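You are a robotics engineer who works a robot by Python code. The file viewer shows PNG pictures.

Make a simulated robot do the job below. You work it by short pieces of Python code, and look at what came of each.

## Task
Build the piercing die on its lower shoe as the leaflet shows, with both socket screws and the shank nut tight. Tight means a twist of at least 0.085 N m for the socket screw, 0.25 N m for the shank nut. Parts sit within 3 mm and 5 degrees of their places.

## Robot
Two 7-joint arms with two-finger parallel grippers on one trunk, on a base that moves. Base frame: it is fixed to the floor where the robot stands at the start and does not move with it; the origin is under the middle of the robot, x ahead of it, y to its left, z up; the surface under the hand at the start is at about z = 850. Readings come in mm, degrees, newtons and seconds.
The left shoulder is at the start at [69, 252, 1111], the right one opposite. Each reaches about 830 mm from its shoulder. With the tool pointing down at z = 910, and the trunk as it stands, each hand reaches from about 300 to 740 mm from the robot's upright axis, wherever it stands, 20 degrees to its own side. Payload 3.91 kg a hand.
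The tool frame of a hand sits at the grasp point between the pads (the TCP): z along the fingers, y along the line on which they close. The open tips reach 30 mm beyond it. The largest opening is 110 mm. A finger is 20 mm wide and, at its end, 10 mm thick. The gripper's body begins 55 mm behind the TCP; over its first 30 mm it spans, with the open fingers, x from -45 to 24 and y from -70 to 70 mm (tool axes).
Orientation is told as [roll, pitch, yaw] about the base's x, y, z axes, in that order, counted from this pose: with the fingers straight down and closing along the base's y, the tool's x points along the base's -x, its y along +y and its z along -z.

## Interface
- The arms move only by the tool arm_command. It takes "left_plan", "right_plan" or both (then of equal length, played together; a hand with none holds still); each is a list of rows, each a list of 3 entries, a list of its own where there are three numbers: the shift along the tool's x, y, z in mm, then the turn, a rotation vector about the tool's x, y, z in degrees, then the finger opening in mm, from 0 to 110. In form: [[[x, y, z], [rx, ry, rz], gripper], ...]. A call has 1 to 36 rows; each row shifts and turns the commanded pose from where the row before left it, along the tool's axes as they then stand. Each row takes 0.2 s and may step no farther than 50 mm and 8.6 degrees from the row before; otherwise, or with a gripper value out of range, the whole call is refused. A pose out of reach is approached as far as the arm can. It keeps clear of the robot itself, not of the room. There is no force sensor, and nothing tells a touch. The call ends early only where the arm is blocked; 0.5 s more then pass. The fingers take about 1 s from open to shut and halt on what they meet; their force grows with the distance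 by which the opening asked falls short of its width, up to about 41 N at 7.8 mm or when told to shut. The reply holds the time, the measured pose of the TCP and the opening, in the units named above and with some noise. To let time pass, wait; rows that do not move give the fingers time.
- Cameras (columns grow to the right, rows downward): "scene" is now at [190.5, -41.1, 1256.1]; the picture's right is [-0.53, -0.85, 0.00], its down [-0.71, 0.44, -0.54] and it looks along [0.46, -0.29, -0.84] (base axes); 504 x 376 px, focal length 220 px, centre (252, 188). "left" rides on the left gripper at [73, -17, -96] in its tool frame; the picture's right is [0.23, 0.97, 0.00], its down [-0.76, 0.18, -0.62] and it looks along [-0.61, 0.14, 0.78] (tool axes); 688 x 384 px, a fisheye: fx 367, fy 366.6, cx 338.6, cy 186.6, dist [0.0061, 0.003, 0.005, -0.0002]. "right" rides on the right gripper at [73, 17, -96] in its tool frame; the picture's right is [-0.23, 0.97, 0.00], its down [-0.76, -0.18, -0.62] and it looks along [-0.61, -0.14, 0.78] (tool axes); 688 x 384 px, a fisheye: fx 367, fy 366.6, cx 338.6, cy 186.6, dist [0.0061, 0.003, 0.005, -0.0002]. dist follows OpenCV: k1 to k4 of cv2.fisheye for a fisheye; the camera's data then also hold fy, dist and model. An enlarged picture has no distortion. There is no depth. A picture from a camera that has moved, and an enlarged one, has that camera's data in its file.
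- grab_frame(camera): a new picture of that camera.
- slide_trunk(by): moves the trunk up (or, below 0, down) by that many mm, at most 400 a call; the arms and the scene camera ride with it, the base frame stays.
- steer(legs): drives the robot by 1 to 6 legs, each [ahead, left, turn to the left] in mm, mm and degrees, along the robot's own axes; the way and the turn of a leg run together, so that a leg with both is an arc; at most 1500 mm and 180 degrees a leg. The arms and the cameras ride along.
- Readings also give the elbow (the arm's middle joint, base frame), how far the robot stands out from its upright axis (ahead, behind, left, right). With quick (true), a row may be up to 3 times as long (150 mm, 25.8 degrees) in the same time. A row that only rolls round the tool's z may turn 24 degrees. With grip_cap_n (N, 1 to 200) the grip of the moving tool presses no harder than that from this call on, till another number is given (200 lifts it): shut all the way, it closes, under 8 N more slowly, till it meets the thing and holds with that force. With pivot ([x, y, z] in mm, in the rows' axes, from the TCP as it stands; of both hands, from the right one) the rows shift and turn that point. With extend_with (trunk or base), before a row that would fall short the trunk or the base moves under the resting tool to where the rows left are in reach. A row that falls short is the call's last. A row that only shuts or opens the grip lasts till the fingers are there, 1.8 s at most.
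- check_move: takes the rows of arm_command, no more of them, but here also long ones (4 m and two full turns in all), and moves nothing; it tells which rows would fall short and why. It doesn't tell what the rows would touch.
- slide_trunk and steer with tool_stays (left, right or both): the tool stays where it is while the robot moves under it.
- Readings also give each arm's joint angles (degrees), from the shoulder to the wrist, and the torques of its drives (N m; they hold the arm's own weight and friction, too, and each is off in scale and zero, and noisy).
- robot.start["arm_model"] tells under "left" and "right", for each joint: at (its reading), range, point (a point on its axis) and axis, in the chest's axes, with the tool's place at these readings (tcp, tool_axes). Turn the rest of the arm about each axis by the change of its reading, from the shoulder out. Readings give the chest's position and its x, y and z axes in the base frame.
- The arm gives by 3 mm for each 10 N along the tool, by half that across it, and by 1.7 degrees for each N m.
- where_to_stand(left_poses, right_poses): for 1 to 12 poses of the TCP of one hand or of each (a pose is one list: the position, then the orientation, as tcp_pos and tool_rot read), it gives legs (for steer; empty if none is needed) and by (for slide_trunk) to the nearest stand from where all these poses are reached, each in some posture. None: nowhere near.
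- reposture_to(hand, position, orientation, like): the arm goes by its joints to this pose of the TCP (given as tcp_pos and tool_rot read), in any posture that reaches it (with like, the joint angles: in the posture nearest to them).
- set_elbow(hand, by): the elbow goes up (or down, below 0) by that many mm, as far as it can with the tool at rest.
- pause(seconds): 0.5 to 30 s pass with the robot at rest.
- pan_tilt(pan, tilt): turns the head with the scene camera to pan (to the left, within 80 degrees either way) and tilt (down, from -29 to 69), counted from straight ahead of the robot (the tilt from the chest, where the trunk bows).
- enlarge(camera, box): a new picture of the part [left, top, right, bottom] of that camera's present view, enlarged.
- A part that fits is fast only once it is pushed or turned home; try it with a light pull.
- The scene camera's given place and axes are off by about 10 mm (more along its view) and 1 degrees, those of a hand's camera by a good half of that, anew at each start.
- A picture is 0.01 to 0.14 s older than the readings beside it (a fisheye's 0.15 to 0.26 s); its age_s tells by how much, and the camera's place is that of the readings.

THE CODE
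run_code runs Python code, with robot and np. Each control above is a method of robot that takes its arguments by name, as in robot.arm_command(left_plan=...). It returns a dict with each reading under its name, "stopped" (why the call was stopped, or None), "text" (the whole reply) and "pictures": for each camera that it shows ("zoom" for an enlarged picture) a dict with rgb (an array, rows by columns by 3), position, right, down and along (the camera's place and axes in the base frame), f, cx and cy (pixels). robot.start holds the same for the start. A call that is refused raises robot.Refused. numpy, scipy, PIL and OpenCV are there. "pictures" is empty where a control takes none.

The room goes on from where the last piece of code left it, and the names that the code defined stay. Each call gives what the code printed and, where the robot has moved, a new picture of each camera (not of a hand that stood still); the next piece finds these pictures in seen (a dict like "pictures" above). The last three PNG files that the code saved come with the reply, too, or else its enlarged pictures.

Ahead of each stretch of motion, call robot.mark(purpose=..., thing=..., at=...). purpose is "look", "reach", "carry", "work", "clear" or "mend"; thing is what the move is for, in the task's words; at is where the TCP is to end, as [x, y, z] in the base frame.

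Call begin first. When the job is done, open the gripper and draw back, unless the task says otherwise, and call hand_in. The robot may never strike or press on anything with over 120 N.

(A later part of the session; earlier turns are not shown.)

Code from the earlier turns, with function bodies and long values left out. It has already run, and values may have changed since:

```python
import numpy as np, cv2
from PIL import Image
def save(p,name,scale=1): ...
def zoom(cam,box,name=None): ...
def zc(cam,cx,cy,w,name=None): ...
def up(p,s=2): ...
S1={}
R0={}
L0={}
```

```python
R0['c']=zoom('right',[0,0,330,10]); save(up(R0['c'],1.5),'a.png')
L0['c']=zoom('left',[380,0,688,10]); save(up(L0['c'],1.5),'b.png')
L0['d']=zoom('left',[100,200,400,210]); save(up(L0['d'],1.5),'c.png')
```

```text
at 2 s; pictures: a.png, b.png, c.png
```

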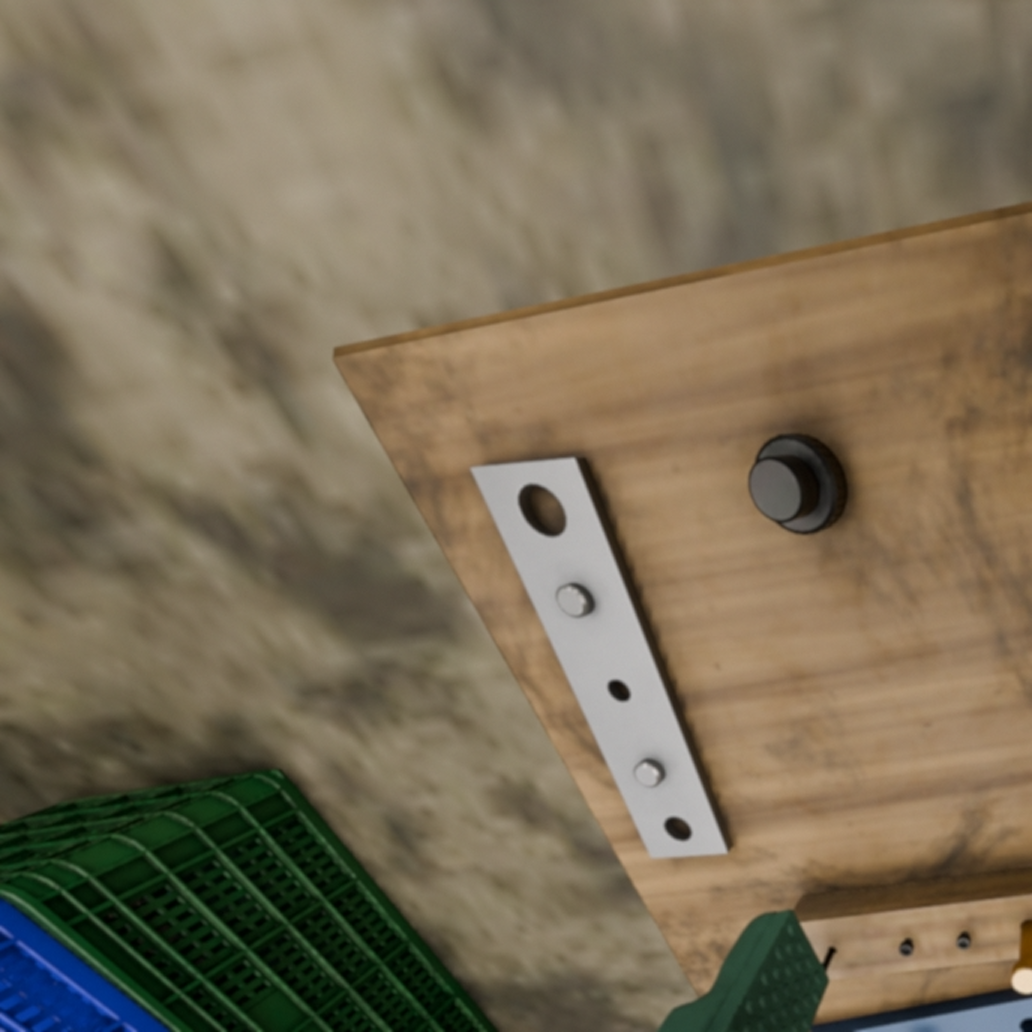

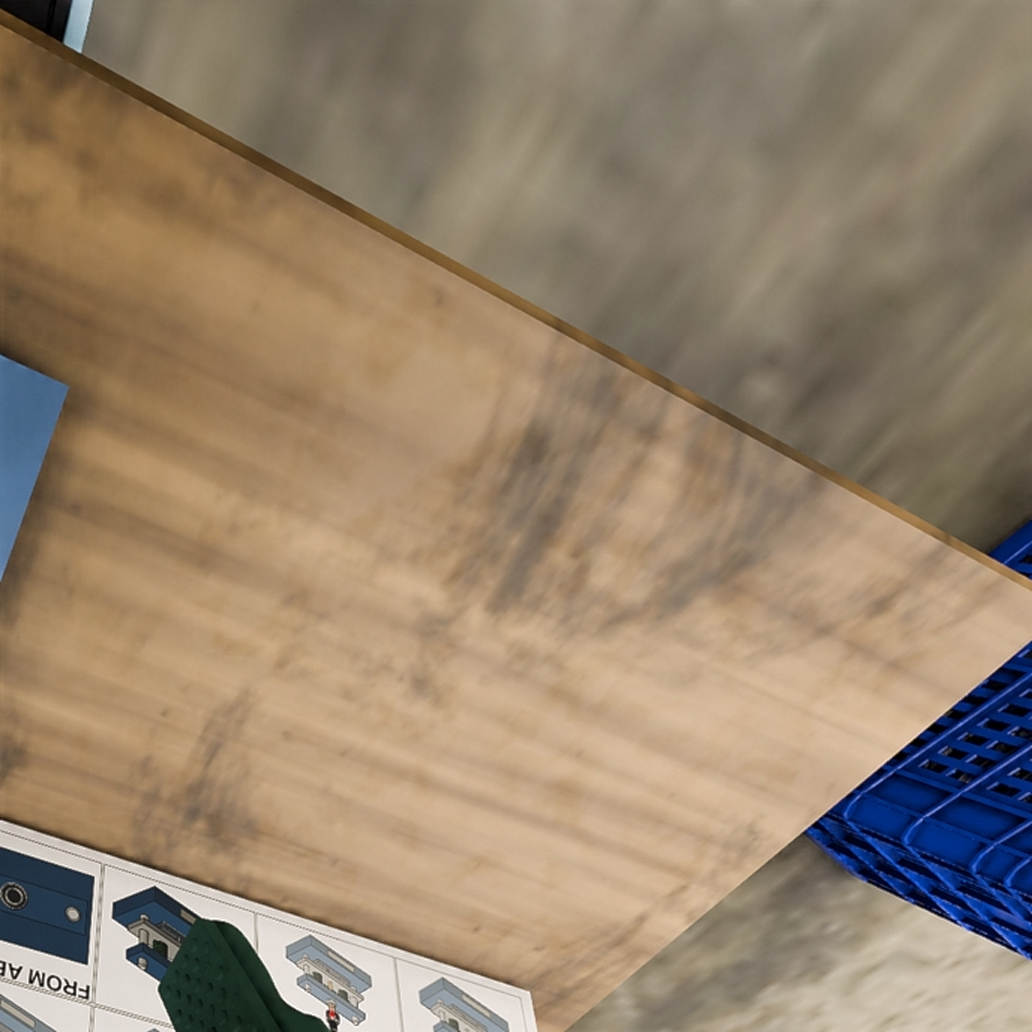

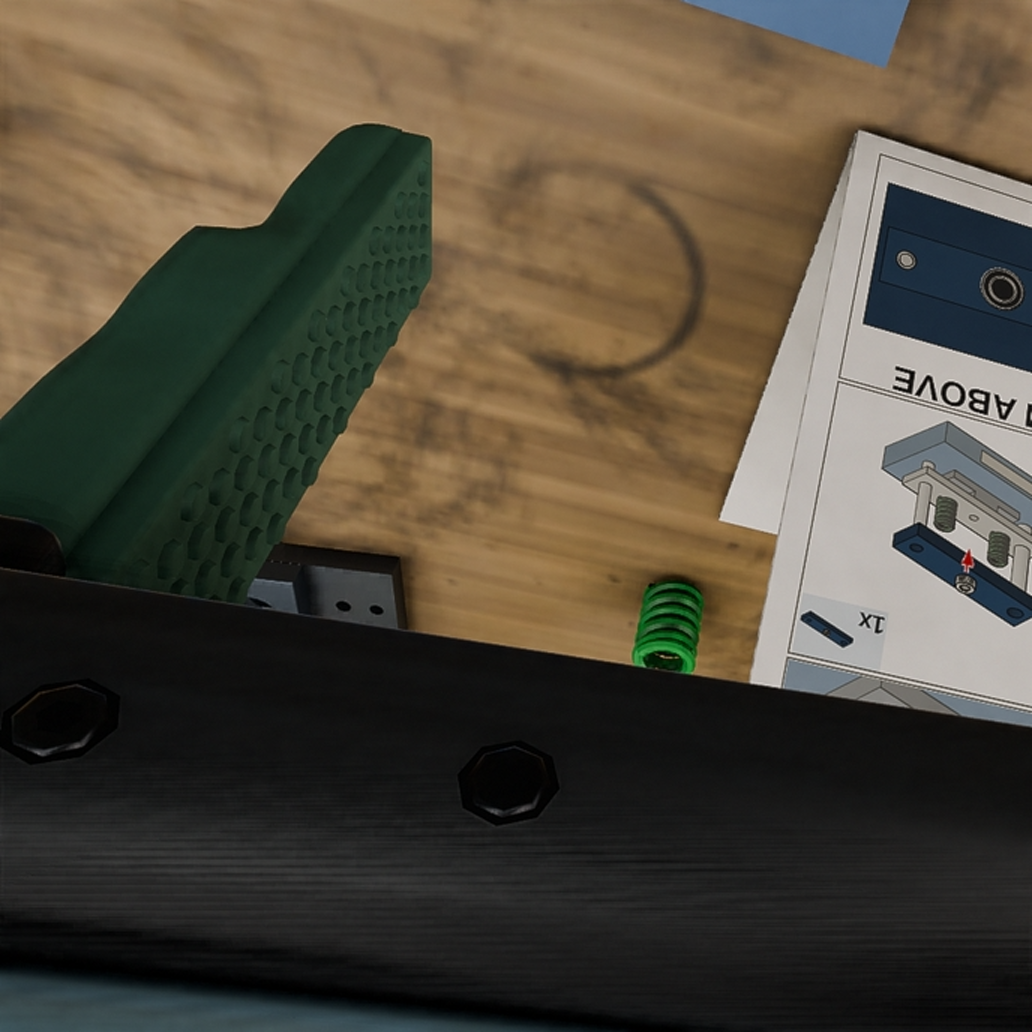

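```python
R0['d']=zoom('right',[330,0,688,4]); save(up(R0['d'],1.5),'a.png')
L0['e']=zoom('left',[0,0,400,4]); save(up(L0['e'],1.5),'b.png')
R0['e']=zoom('right',[600,150,688,300]); save(up(R0['e'],1.5),'c.png')
```

```text
at 2 s; pictures: a.png, b.png, c.png
```

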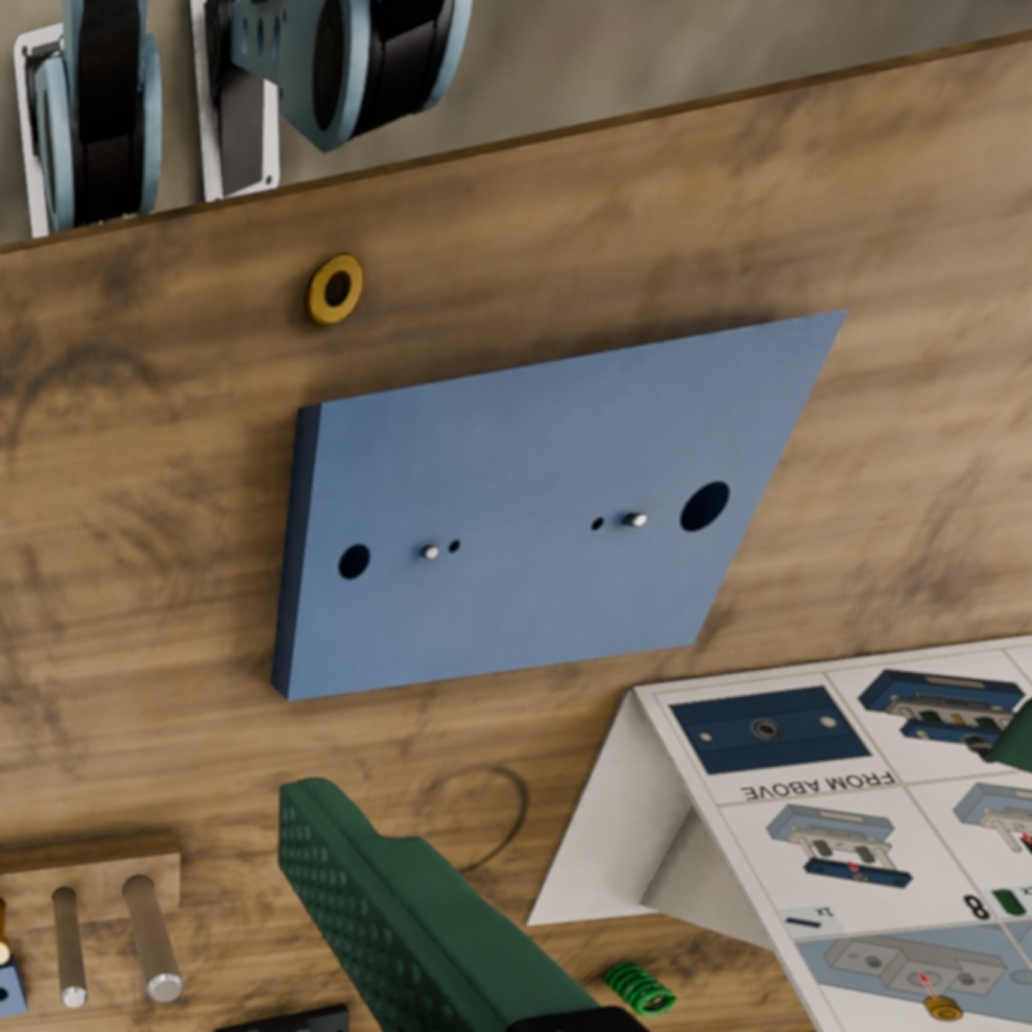

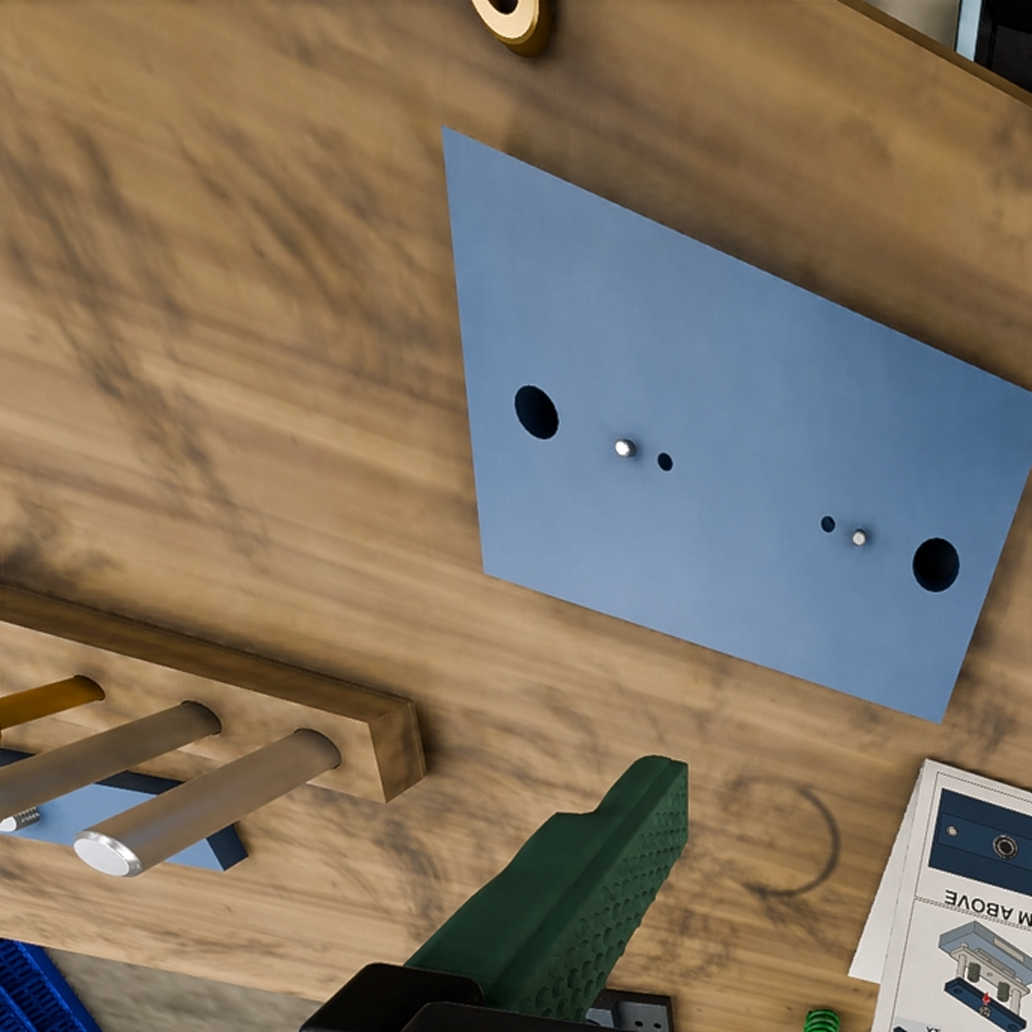

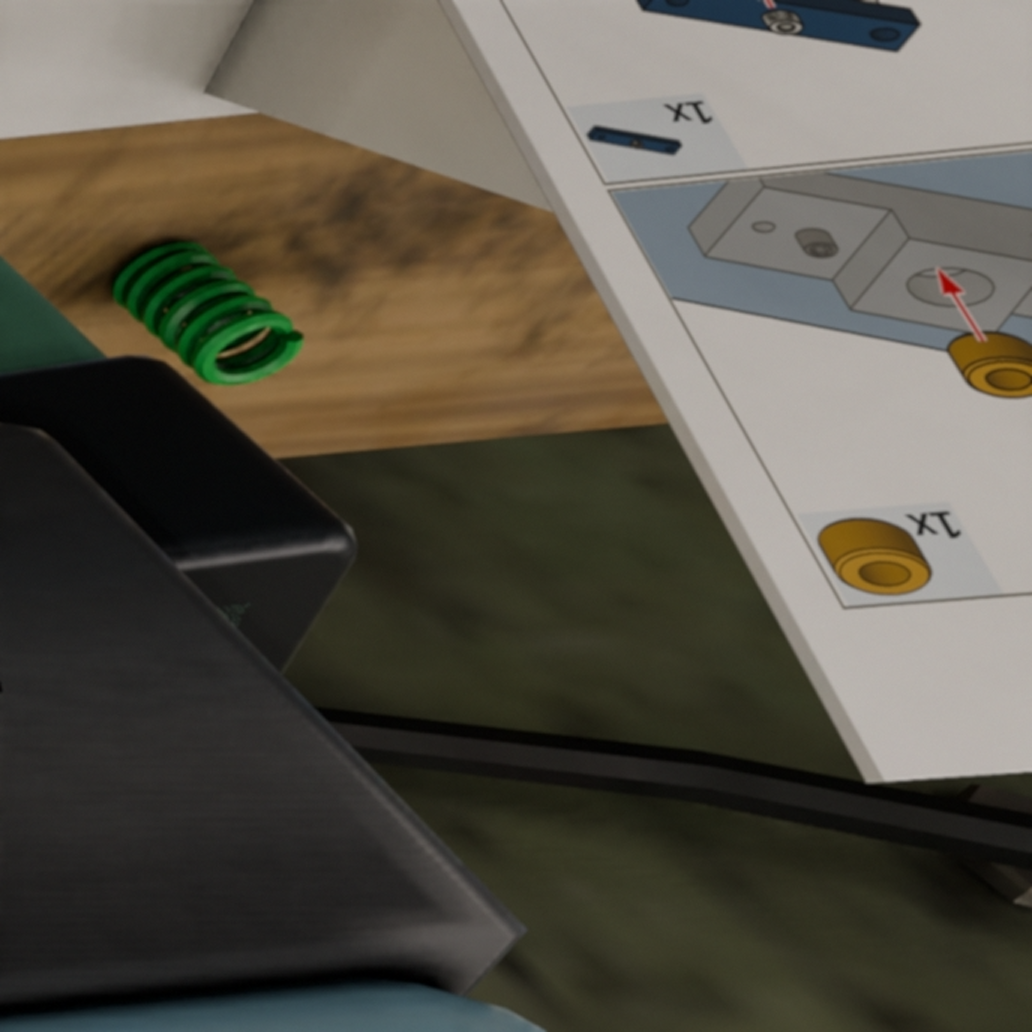

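```python
from scipy.spatial.transform import Rotation as Rot
from scipy.optimize import least_squares
np.set_printoptions(precision=2,suppress=True,linewidth=160)
RB=np.diag([-1.,1,-1])
def R_of(rpy): return Rot.from_euler('xyz',rpy,degrees=True).as_matrix()@RB
def rpy_of(R): return Rot.from_matrix(R@RB.T).as_euler('xyz',degrees=True)
def camR(p):
    M=np.stack([p['right'],p['down'],p['along']],1); u,s,vt=np.linalg.svd(M); return u@vt
def ray_c(p,u,v):
    if p.get('model')=='fisheye':
        x=(u-p['cx'])/p['f']; y=(v-p['cy'])/p['fy']; td=np.hypot(x,y); t=td; k=p['dist']
        for _ in range(10): t=td/(1+k[0]*t**2+k[1]*t**4+k[2]*t**6+k[3]*t**8)
        d=np.array([x/td*np.sin(t),y/td*np.sin(t),np.cos(t)])
    else:
        d=np.array([(u-p['cx'])/p['f'],(v-p['cy'])/p['f'],1.])
    return d/np.linalg.norm(d)
def ray0(p,u,v): return np.array(p['position'],float), camR(p)@ray_c(p,u,v)
def onz0(p,u,v,z):
    o,d=ray0(p,u,v); return o+d*(z-o[2])/d[2]
def tri(rays):
    A=np.zeros((3,3));b=np.zeros(3)
    for o,d in rays:
        M=np.eye(3)-np.outer(d,d);A+=M;b+=M@o
    X=np.linalg.solve(A,b)
    return X,np.array([np.linalg.norm(np.cross(X-o,d)) for o,d in rays])
def q(p,u,v,s): return ray0(p,(u+.5)/s-.5,(v+.5)/s-.5)
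pts={
'holeL':[(S1['shoe'],260,218,2),(R0['shoe'],809,452,1.5),(L0['b'],662,507,1.5)],
'holeR':[(S1['shoe'],785,454,2),(R0['shoe'],205,547,1.5),(L0['b'],173,320,1.5)],
'thL':[(S1['shoe'],401,281,2),(R0['shoe'],624,482,1.5),(L0['b'],530,457,1.5)],
'thR':[(S1['shoe'],614,377,2),(R0['shoe'],377,521,1.5),(L0['b'],331,381,1.5)],
'dowL':[(S1['shoe'],359,250,2),(R0['shoe'],698,475,1.5),(L0['b'],568,475,1.5)],
'dowR':[(S1['shoe'],667,387,2),(R0['shoe'],340,531,1.5),(L0['b'],279,365,1.5)],
'cFL':[(S1['shoe'],280,39,2),(R0['shoe'],790,690,1.5),(L0['b'],668,702,1.5)],
'cFR':[(S1['shoe'],907,288,2),(R0['shoe'],91,787,1.5),(L0['b'],109,517,1.5)],
'cNL':[(S1['shoe'],82,375,2),(R0['d'],848,310,1.5),(L0['b'],806,309,1.5)],
'cNR':[(R0['shoe'],149,274,1.5),(L0['e'],442,125,1.5)],
'pilT':[(S1['rack'],578,89,2),(R0['rack'],913,602,1.5),(L0['e'],104,854,1.5)],
'pilS':[(S1['rack'],895,177,2),(R0['rack'],718,622,1.5)],
'blkhL':[(S1['blk'],291,317,2),(R0['blk'],737,493,1.5),(L0['d'],376,610,1.5)],
'blkhR':[(S1['blk'],728,396,2),(R0['blk'],265,584,1.5)],
'blkC':[(S1['blk'],523,318,2),(R0['blk'],516,579,1.5)],
'spr':[(R0['a'],598,568,1.5),(L0['d'],664,660,1.5)],
'leafR':[(R0['a'],556,38,1.5),(L0['d'],858,131,1.5)],
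'leafRb':[(R0['a'],381,437,1.5),(L0['d'],720,520,1.5)],
}
for k,v in pts.items():
    X,e=tri([q(*a) for a in v]); print(k,X,e)
```

```text
holeL [388.74 118.37 887.46] [4.04 2.92 5.44]
holeR [373.36 -56.1  885.23] [4.09 2.69 5.25]
thL [384.49  67.07 886.34] [4.07 2.85 5.46]
thR [378.26  -4.26 885.21] [4.11 2.81 5.37]
dowL [385.79  82.18 894.76] [4.17 2.81 5.35]
dowR [377.01 -19.07 893.1 ] [4.34 2.66 5.27]
cFL [460.94 139.53 886.14] [3.15 2.66 5.27]
cFR [440.77 -89.34 884.02] [3.48 2.55 4.89]
cNL [322.23 150.73 887.96] [3.46 3.22 5.4 ]
cNR [299.62 -77.72 882.04] [3.55 3.55]
pilT [ 552.33 -196.13 1001.73] [3.3  2.56 4.43]
pilS [ 554.38 -252.79  997.4 ] [0.3 0.3]
blkhL [773.51 -27.27 858.52] [1.59 2.87 4.41]
blkhR [ 785.1  -129.57  856.38] [0.59 0.59]
blkC [780.36 -78.22 870.15] [0.75 0.75]
spr [641.2  107.51 982.34] [10.12 10.12]
leafR [495.76 140.73 848.96] [3.84 3.84]
leafRb [689.22 123.26 846.63] [3.4 3.4]
at 2 s; pictures: none, as the robot has not moved
```

```python
def oz(p,u,v,s,z): return onz0(p,(u+.5)/s-.5,(v+.5)/s-.5,z)
print('near edge',oz(R0['d'],0,250,1.5,850),oz(R0['d'],1030,40,1.5,850),oz(R0['c'],335,355,1.5,850))
print('far edge',oz(R0['rack'],107,883,1.5,850),oz(R0['rack'],1030,797,1.5,850),oz(R0['a'],860,620,1.5,850))
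print('spring',oz(R0['a'],545,525,1.5,850),oz(L0['d'],672,605,1.5,850))
print('bush',oz(R0['shoe'],173,77,1.5,862))
print('nut',oz(R0['str'],918,175,1.5,850),oz(R0['str'],864,185,1.5,900))
print('stripper',[oz(R0['str'],u,v,1.5,860) for u,v in [(468,220),(599,526),(699,762),(347,148),(524,131),(783,803),(654,811)]])
print('upper',[oz(R0['rack'],u,v,1.5,868) for u,v in [(558,611),(168,683),(590,550),(619,650)]])
print('rack',[oz(R0['rack'],u,v,1.5,880) for u,v in [(855,385),(697,403),(556,420),(429,435),(319,449),(174,465),(943,312),(941,435)]])
print('leaflet',oz(L0['c'],530,992,1.5,850), tri([q(R0['a'],1000,850,1.5),q(R0['e'],870,782,1.5)])[0] if False else '')
for name,pose in [('blk',[780,-78,895,0,0,6]),('shoe',[381,31,930,0,0,-5]),('key',[560,-480,1000,0,0,0]),('bush',[250,-65,885,0,0,0]),('upper',[670,-390,885,0,0,90]),('strip',[370,-490,885,0,0,0])]:
    try:
        r=robot.where_to_stand(right_poses=[pose]); print(name,r['text'])
    except Exception as e: print(name,e)
```

```text
near edge [ 213.61 -217.42  850.  ] [253.12 211.34 850.  ] [ 185.22 -546.21  850.  ]
far edge [ 792.63 -604.51  850.  ] [ 834.14 -137.33  850.  ] [892.95 422.81 850.  ]
spring [772.95 222.1  850.  ] [740.9  109.19 850.  ]
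bush [263.22 -67.32 862.  ]
nut [ 280.74 -352.93  850.  ] [ 280.1  -353.83  900.  ]
stripper [array([ 260.37, -485.94,  860.  ]), array([ 346.95, -499.98,  860.  ]), array([ 433.87, -514.47,  860.  ]), array([ 237.26, -508.62,  860.  ]), array([ 245.47, -456.14,  860.  ]), array([ 457.43, -491.52,  860.  ]), array([ 448.86, -543.62,  860.  ])]
upper [array([ 649.16, -327.56,  868.  ]), array([ 650.76, -502.23,  868.  ]), array([ 620.59, -307.16,  868.  ]), array([ 676.48, -307.72,  868.  ])]
rack [array([ 559.59, -196.11,  880.  ]), array([ 554.21, -252.06,  880.  ]), array([ 549.72, -302.99,  880.  ]), array([ 545.47, -349.61,  880.  ]), array([ 542.16, -390.76,  880.  ]), array([ 536.68, -445.51,  880.  ]), array([ 537.25, -163.55,  880.  ]), array([ 588.1, -168. ,  880. ])]
leaflet [531.69 565.83 850.  ] 
blk legs: [[75.0, 75.0, 0.0], [0.0, 0.0, 30.0]]
by: 0.0
shoe legs: []
by: 100.0
key legs: [[75.0, 0.0, 0.0]]
by: 0.0
bush legs: []
by: 0.0
upper legs: [[150.0, 0.0, 0.0]]
by: 0.0
strip legs: []
by: 0.0
at 2 s; pictures: scene
```

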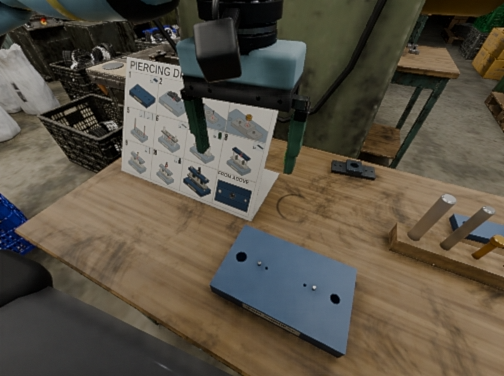

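```python
ST=dict(r) if 'right_tcp_pos' in r else dict(robot.start)
ST=dict(robot.start)
def pose(h,st=None):
    st=st or ST
    return np.array(st[h+'_tcp_pos'],float),R_of(st[h+'_tool_rot'])
def onerow(P0,R0_,P1,R1,g):
    return [list(map(float,R0_.T@(np.array(P1)-P0))),list(map(float,Rot.from_matrix(R0_.T@R1).as_rotvec(degrees=True))),float(g)]
def chk(h,wps):
    P,R=pose(h); rows=[]
    for w in wps:
        P1=np.array(w[:3],float);R1=R_of(w[3:6]); rows.append(onerow(P,R,P1,R1,60)); P,R=P1,R1
    t=robot.check_move(**{h+'_plan':rows})
    return t['text']
print(chk('right',[[780,-78,895,0,0,6]]))
print(chk('right',[[780,-78,895,0,-20,6]]))
print(chk('right',[[780,-78,895,0,-35,6]]))
print(chk('left',[[780,-78,895,0,-35,6]]))
print(chk('right',[[381,31,930,0,0,-5]]))
print(chk('left',[[381,31,930,0,0,-5]]))
print(chk('left',[[773,222,900,0,0,0]]))
print(chk('right',[[650,-415,890,0,0,90]]))
```

```text
right hand would fall short: row 1 (row 1: joint 2 at its end (1 is at the shoulder); short by 316.0 mm and 3.0 degrees; no clear posture reaches the last pose from here; it does with the base 200.0 mm ahead and 0.0 to the left; with extend_with the robot looks for a place from which the rows are in reach)
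right hand would fall short: row 1 (row 1: joint 2 at its end (1 is at the shoulder); short by 279.0 mm and 11.0 degrees; no clear posture reaches the last pose from here; it does with the base 100.0 mm ahead and 0.0 to the left; it does with the tool turned by [3.0, -30.0, 0.0] degrees about the base axes; with extend_with the robot looks for a place from which the rows are in reach)
right hand would fall short: row 1 (row 1: joint 2 at its end (1 is at the shoulder); short by 247.0 mm and 16.0 degrees; another posture of the arm reaches the last pose; with extend_with the robot looks for a place from which the rows are in reach)
left hand would fall short: row 1 (row 1: the arm would meet the robot's body; short by 83.0 mm and 7.0 degrees; no clear posture reaches the last pose from here; it does with the base 100.0 mm ahead and 0.0 to the left and the trunk moved by -150.0; with extend_with the robot looks for a place from which the rows are in reach)
right hand would fall short: row 1 (row 1: joint 2 at its end (1 is at the shoulder); short by 192.0 mm and 2.0 degrees; the last pose is in reach with the trunk moved by 50.0 mm; with extend_with the robot looks for a place from which the rows are in reach)
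every row is in reach
left hand would fall short: row 1 (row 1: the arm is stretched; short by 76.0 mm and 0.0 degrees; no clear posture reaches the last pose from here; it does with the base 100.0 mm ahead and 0.0 to the left and the trunk moved by -150.0; with extend_with the robot looks for a place from which the rows are in reach)
right hand would fall short: row 1 (row 1: joint 6, 7 at its end (1 is at the shoulder); short by 249.0 mm and 49.0 degrees; another posture of the arm reaches the last pose; with extend_with the robot looks for a place from which the rows are in reach)
at 2 s; pictures: scene
```

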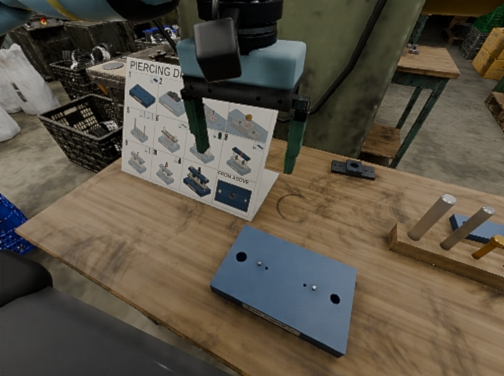

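```python
AM=robot.start['arm_model']
def chest(st=None):
    st=st or ST
    return np.array(st['chest position'],float), np.array(st['chest axes'],float).T
def rotm(a,t):
    x,y,z=a;c=np.cos(t);s=np.sin(t);C=1-c
    return np.array([[c+x*x*C,x*y*C-z*s,x*z*C+y*s],[y*x*C+z*s,c+y*y*C,y*z*C-x*s],[z*x*C-y*s,z*y*C+x*s,c+z*z*C]])
MD={h:dict(at=np.array(AM[h]['at']),pt=np.array(AM[h]['point']),ax=np.array(AM[h]['axis'])/np.linalg.norm(AM[h]['axis'],axis=1)[:,None],tcp=np.array(AM[h]['tcp']),T=np.array(AM[h]['tool_axes']).T,rng=np.array(AM[h]['range'])) for h in('left','right')}
def fk(h,qq,ch=None,full=False):
    m=MD[h]; cp,cR=ch or chest()
    R=cR.copy();t=cp.copy();P=[];A=[]
    for i in range(7):
        P.append(R@m['pt'][i]+t);A.append(R@m['ax'][i])
        Ri=rotm(m['ax'][i],np.radians(qq[i]-m['at'][i]))
        t=t+R@(m['pt'][i]-Ri@m['pt'][i]);R=R@Ri
    p=R@m['tcp']+t;Rt=R@m['T']
    return (p,Rt,np.array(P),np.array(A)) if full else (p,Rt)
for h in MD:
    p,R,P,A=fk(h,ST[h+'_joint angles'],full=True);print(h,p,rpy_of(R));print(P)
    p,R,P,A=fk(h,np.zeros(7),ch=(np.zeros(3),np.eye(3)),full=True);print(p,R);print(P);print(A)
def ik(h,p,R,q0,ch=None,it=80):
    qq=np.array(q0,float);rng=MD[h]['rng']
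    for _ in range(it):
        pp,RR,P,A=fk(h,qq,ch,True)
        e=np.r_[(p-pp)/300,Rot.from_matrix(R@RR.T).as_rotvec()]
        if np.linalg.norm(e)<1e-4: return qq,True
        J=np.vstack([np.cross(A,pp-P).T/300,A.T])
        dq=J.T@np.linalg.solve(J@J.T+1e-3*np.eye(6),e)
        n=np.abs(dq).max()
        if n>0.4:dq*=0.4/n
        qq=np.clip(qq+np.degrees(dq),rng[:,0],rng[:,1])
    return qq,np.linalg.norm(e)<2e-3
save(up(zoom('right',[300,0,688,2]),1.5),'a.png')
```

```text
left [ 414.85  118.28 1124.98] [0.03 0.06 0.05]
[[  67.9   182.1  1109.91]
 [  67.9   252.1  1109.91]
 [ 142.33  306.2  1148.69]
 [ 329.47  407.2  1248.47]
 [ 374.16  319.93 1279.15]
 [ 415.06  118.26 1314.94]
 [ 414.98  118.19 1259.98]]
[  20.15  251.95 -829.92] [[-1.  0. -0.]
 [ 0.  1. -0.]
 [ 0.  0. -1.]]
[[  20.    182.      0.  ]
 [  20.    252.      0.  ]
 [  19.98  252.01  -99.85]
 [  50.02  252.03 -332.83]
 [  20.04  251.97 -431.09]
 [  20.05  251.97 -639.96]
 [  20.13  251.93 -694.92]]
[[ 0. -1.  0.]
 [ 1.  0. -0.]
 [ 0.  0.  1.]
 [-0. -1.  0.]
 [ 0.  0.  1.]
 [-0. -1.  0.]
 [ 0.  0.  1.]]
right [ 356.2  -242.37 1198.76] [0.04 0.01 0.03]
[[  67.9  -181.9  1109.91]
 [  67.9  -251.9  1109.91]
 [  81.27 -318.35 1183.26]
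 [ 136.37 -457.78 1364.08]
 [ 215.68 -397.15 1388.32]
 [ 356.27 -242.5  1388.73]
 [ 356.22 -242.46 1333.76]]
[  20.12 -252.02 -830.07] [[-1. -0.  0.]
 [-0.  1.  0.]
 [-0.  0. -1.]]
[[  20.   -182.      0.  ]
 [  20.   -252.      0.  ]
 [  19.96 -251.98  -99.87]
 [  50.02 -252.   -332.83]
 [  20.05 -251.99 -431.09]
 [  20.08 -252.   -640.1 ]
 [  20.11 -252.02 -695.07]]
[[ 0. -1.  0.]
 [-1.  0. -0.]
 [ 0. -0. -1.]
 [-0. -1. -0.]
 [ 0. -0. -1.]
 [ 0. -1.  0.]
 [ 0.  0. -1.]]
at 2 s; pictures: a.png
```

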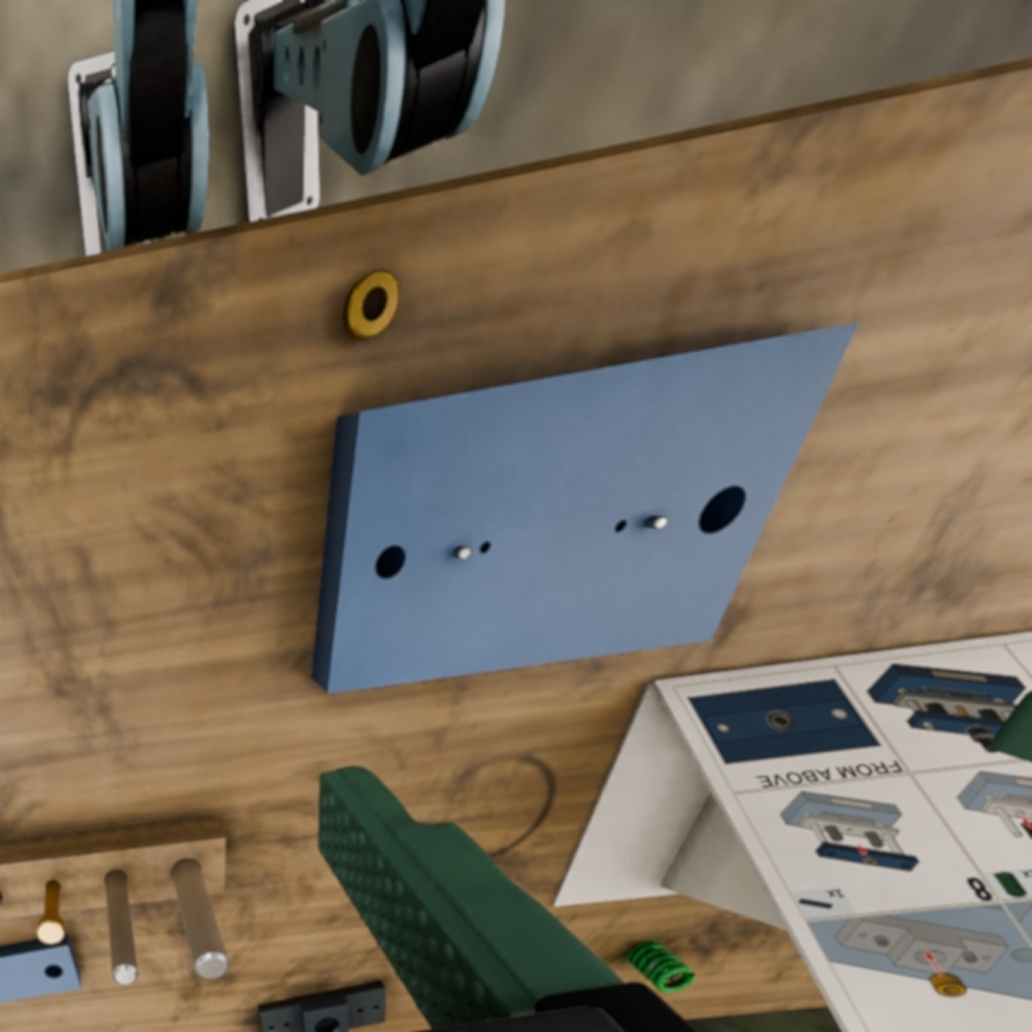

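```python
import time
# leaflet top right corner: ray from right cam meets plane of the edge seen in left cam
o1,d1=q(L0['d'],858,131,1.5);_,d2=q(L0['d'],750,688,1.5);n=np.cross(d1,d2)
o,d=q(R0['e'],870,782,1.5);print('leaf top',o+d*((o1-o)@n)/(d@n))
def wts(right=None,left=None):
    k={}
    if right:k['right_poses']=right
    if left:k['left_poses']=left
    return robot.where_to_stand(**k)['text'].replace('\n',' ')
blk=[780,-78,895,0,0,6]; sh=[381,31,930,0,0,-5]; shH=[381,31,1100,0,0,-5]
print(wts([blk,sh]))
print(wts([blk,sh,shH]))
print(wts([sh,shH,[381,118,1100,0,0,-5],[537,-445,1000,0,0,0],[560,-196,1100,0,0,0]]))
print(wts([sh,shH,[381,118,1100,0,0,-5],[537,-445,1000,0,0,0],[560,-196,1100,0,0,0],[263,-67,885,0,0,0],[347,-500,885,0,0,-10],[280,-353,900,0,0,0]]))
print(wts([sh,shH,[381,118,1100,0,0,-5],[650,-415,885,0,0,90],[537,-445,1000,0,0,0],[560,-196,1100,0,0,0]]))
print(wts([[780,-78,895,0,-20,6],[381,31,930,0,-20,-5]]))
print(wts([[780,-78,895,0,-30,6],[381,31,930,0,-30,-5]]))
```

```text
leaf top [ 650.43  126.73 1112.83]
legs: [[75.0, -75.0, 0.0], [0.0, 0.0, 30.0]] by: 0.0
legs: [[75.0, -75.0, 0.0], [0.0, 0.0, 30.0]] by: 0.0
legs: [[0.0, 0.0, 15.0]] by: 0.0
legs: [[-75.0, 0.0, 0.0], [0.0, 0.0, 15.0]] by: 0.0
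legs: [[75.0, 0.0, 0.0], [0.0, 0.0, 15.0]] by: 0.0
legs: [[75.0, 0.0, 0.0], [0.0, 0.0, 15.0]] by: 0.0
legs: [[75.0, 0.0, 0.0], [0.0, 0.0, 15.0]] by: 0.0
at 2 s; pictures: scene
```

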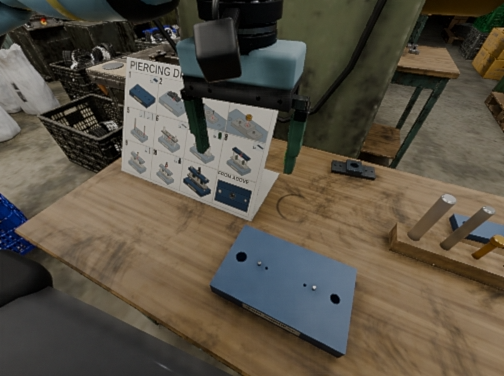

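```python
def upd(r):
    global ST
    ST={k:v for k,v in r.items() if k not in('pictures',)}
    return r
def show(h=None):
    for hh in ([h] if h else ['left','right']):
        print(hh,ST[hh+'_tcp_pos'],ST[hh+'_tool_rot'],'g',ST[hh+'_grip_width'],'q',ST[hh+'_joint angles'],'tq',ST[hh+'_joint torques'])
    print('t',ST['time'],'base',ST['robot x, y, heading'],'chest',ST['chest position'],np.array(ST['chest axes'])[0],'stopped',ST['stopped'])
# a few more sharp views for the calibration before anything moves
R0['shR']=zoom('right',[450,0,565,2]); R0['shL']=zoom('right',[540,0,655,2])
L0['shR']=zoom('left',[130,0,245,2]); L0['shL']=zoom('left',[270,0,385,2])
robot.mark(purpose="reach", thing="die block", at=[780,-78,895])
r=upd(robot.slide_trunk(by=110)); show(); print(r['text'])
```

```text
left [415.8, 117.8, 1235.3] [0.2, 0.2, 0.0] g 110.1 q [113.7, 27.9, -68.6, 100.7, 104.5, -113.8, 77.5] tq [16.59, -0.13, 6.41, -0.73, 0.0, -0.01, 0.07]
right [358.5, -242.5, 1307.7] [-0.2, 0.2, 0.0] g 109.9 q [-4.3, 139.9, 45.5, 108.1, -40.7, 89.0, -134.0] tq [10.71, 5.08, 4.76, -4.4, 0.04, -0.07, 0.01]
t 3.5 base [3.6, 2.0, -0.0] chest [7.3, 0.0, 1238.2] [ 0.97  0.   -0.24] stopped None
time: 3.5
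left_tcp_pos: [415.8, 117.8, 1235.3]
left_tool_rot: [0.2, 0.2, 0.0]
left_grip_width: 110.1
left_joint angles: [113.7, 27.9, -68.6, 100.7, 104.5, -113.8, 77.5]
left_joint torques: [16.59, -0.13, 6.41, -0.73, 0.0, -0.01, 0.07]
left_elbow: [327.8, 382.5, 1295.9]
right_tcp_pos: [358.5, -242.5, 1307.7]
right_tool_rot: [-0.2, 0.2, 0.0]
right_grip_width: 109.9
right_joint angles: [-4.3, 139.9, 45.5, 108.1, -40.7, 89.0, -134.0]
right_joint torques: [10.71, 5.08, 4.76, -4.4, 0.04, -0.07, 0.01]
right_elbow: [128.8, -449.8, 1480.5]
trunk travel left (down, up): [-485.0, 29.0]
robot x, y, heading: [3.6, 2.0, -0.0]
stands out: [462.0, 280.0, 455.0, 530.0]
chest position: [7.3, 0.0, 1238.2]
chest axes: [[0.9705, 0.0, -0.2409], [0.0, 1.0, 0.0], [0.2409, 0.0, 0.9705]]
head pan, tilt: [20.0, 45.0]
at 4 s; pictures: scene, right, left, 057_zoom.png, 058_zoom.png, 059_zoom.png
```

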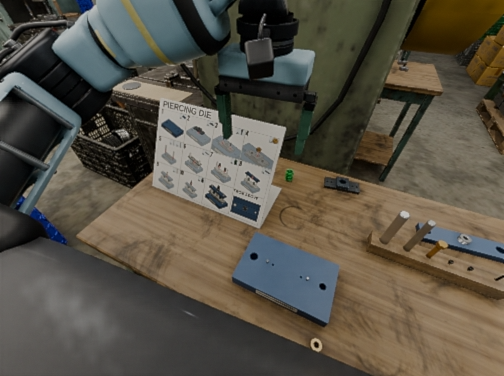

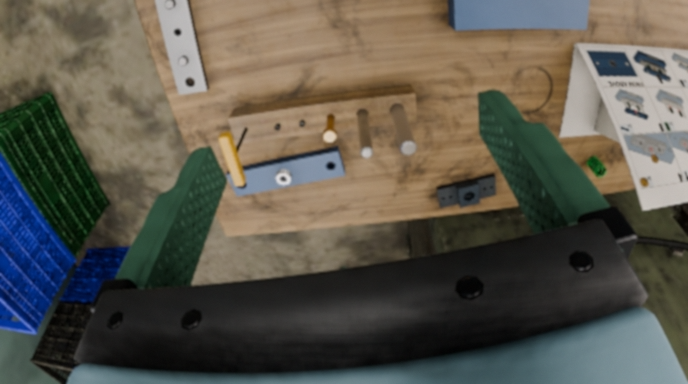

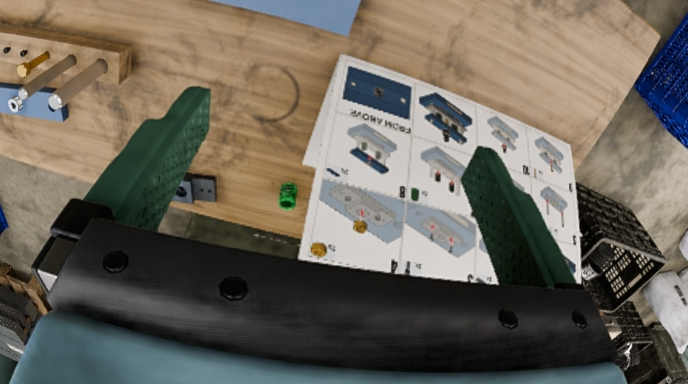

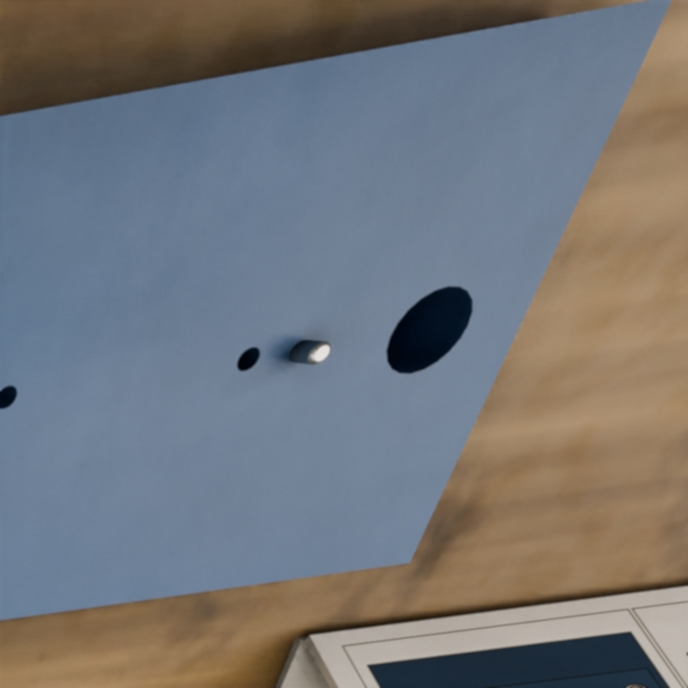

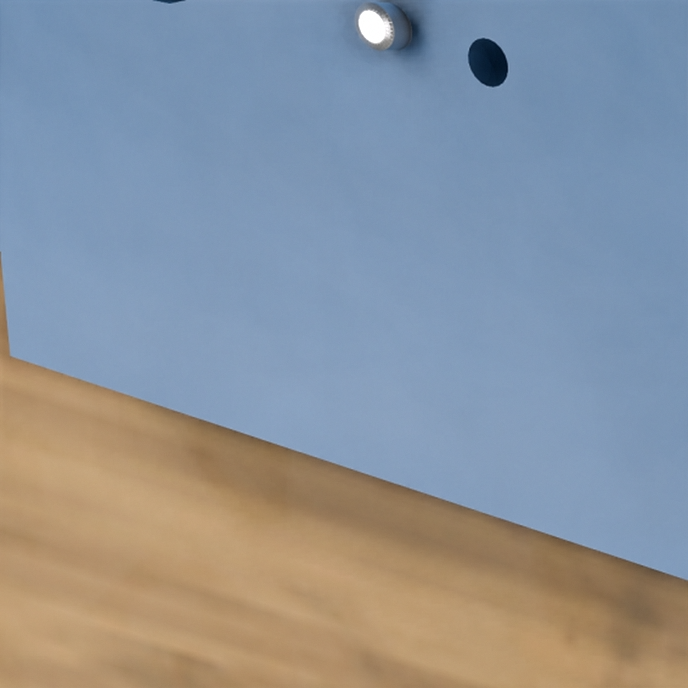

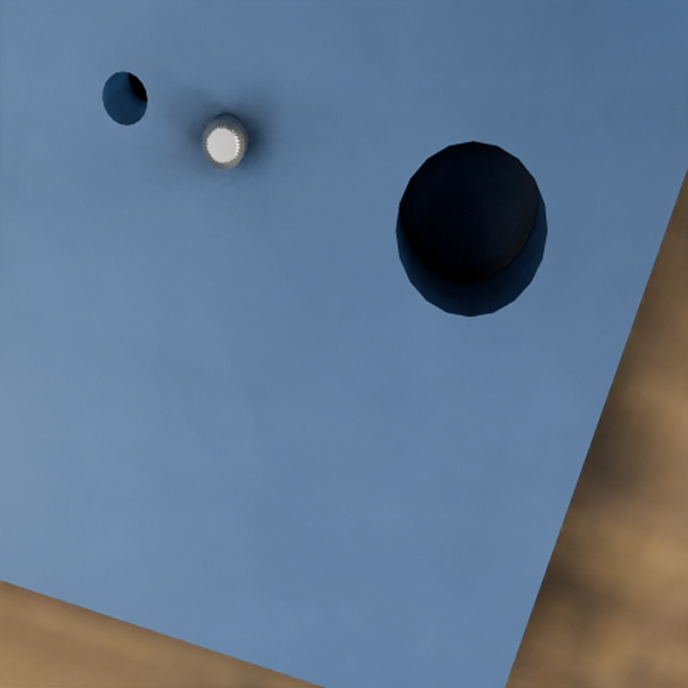

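```python
def blank(): Image.new('RGB',(8,8)).save('z.png')
a=zc('scene',245,142,84); save(up(a),'a.png')
R1={}
R1['key']=zc('right',262,150,115); save(up(R1['key'],1.5),'b.png')
S2={}
S2['rack']=zc('scene',455,255,96); save(up(S2['rack']),'c.png')
```

```text
at 4 s; pictures: a.png, b.png, c.png
```

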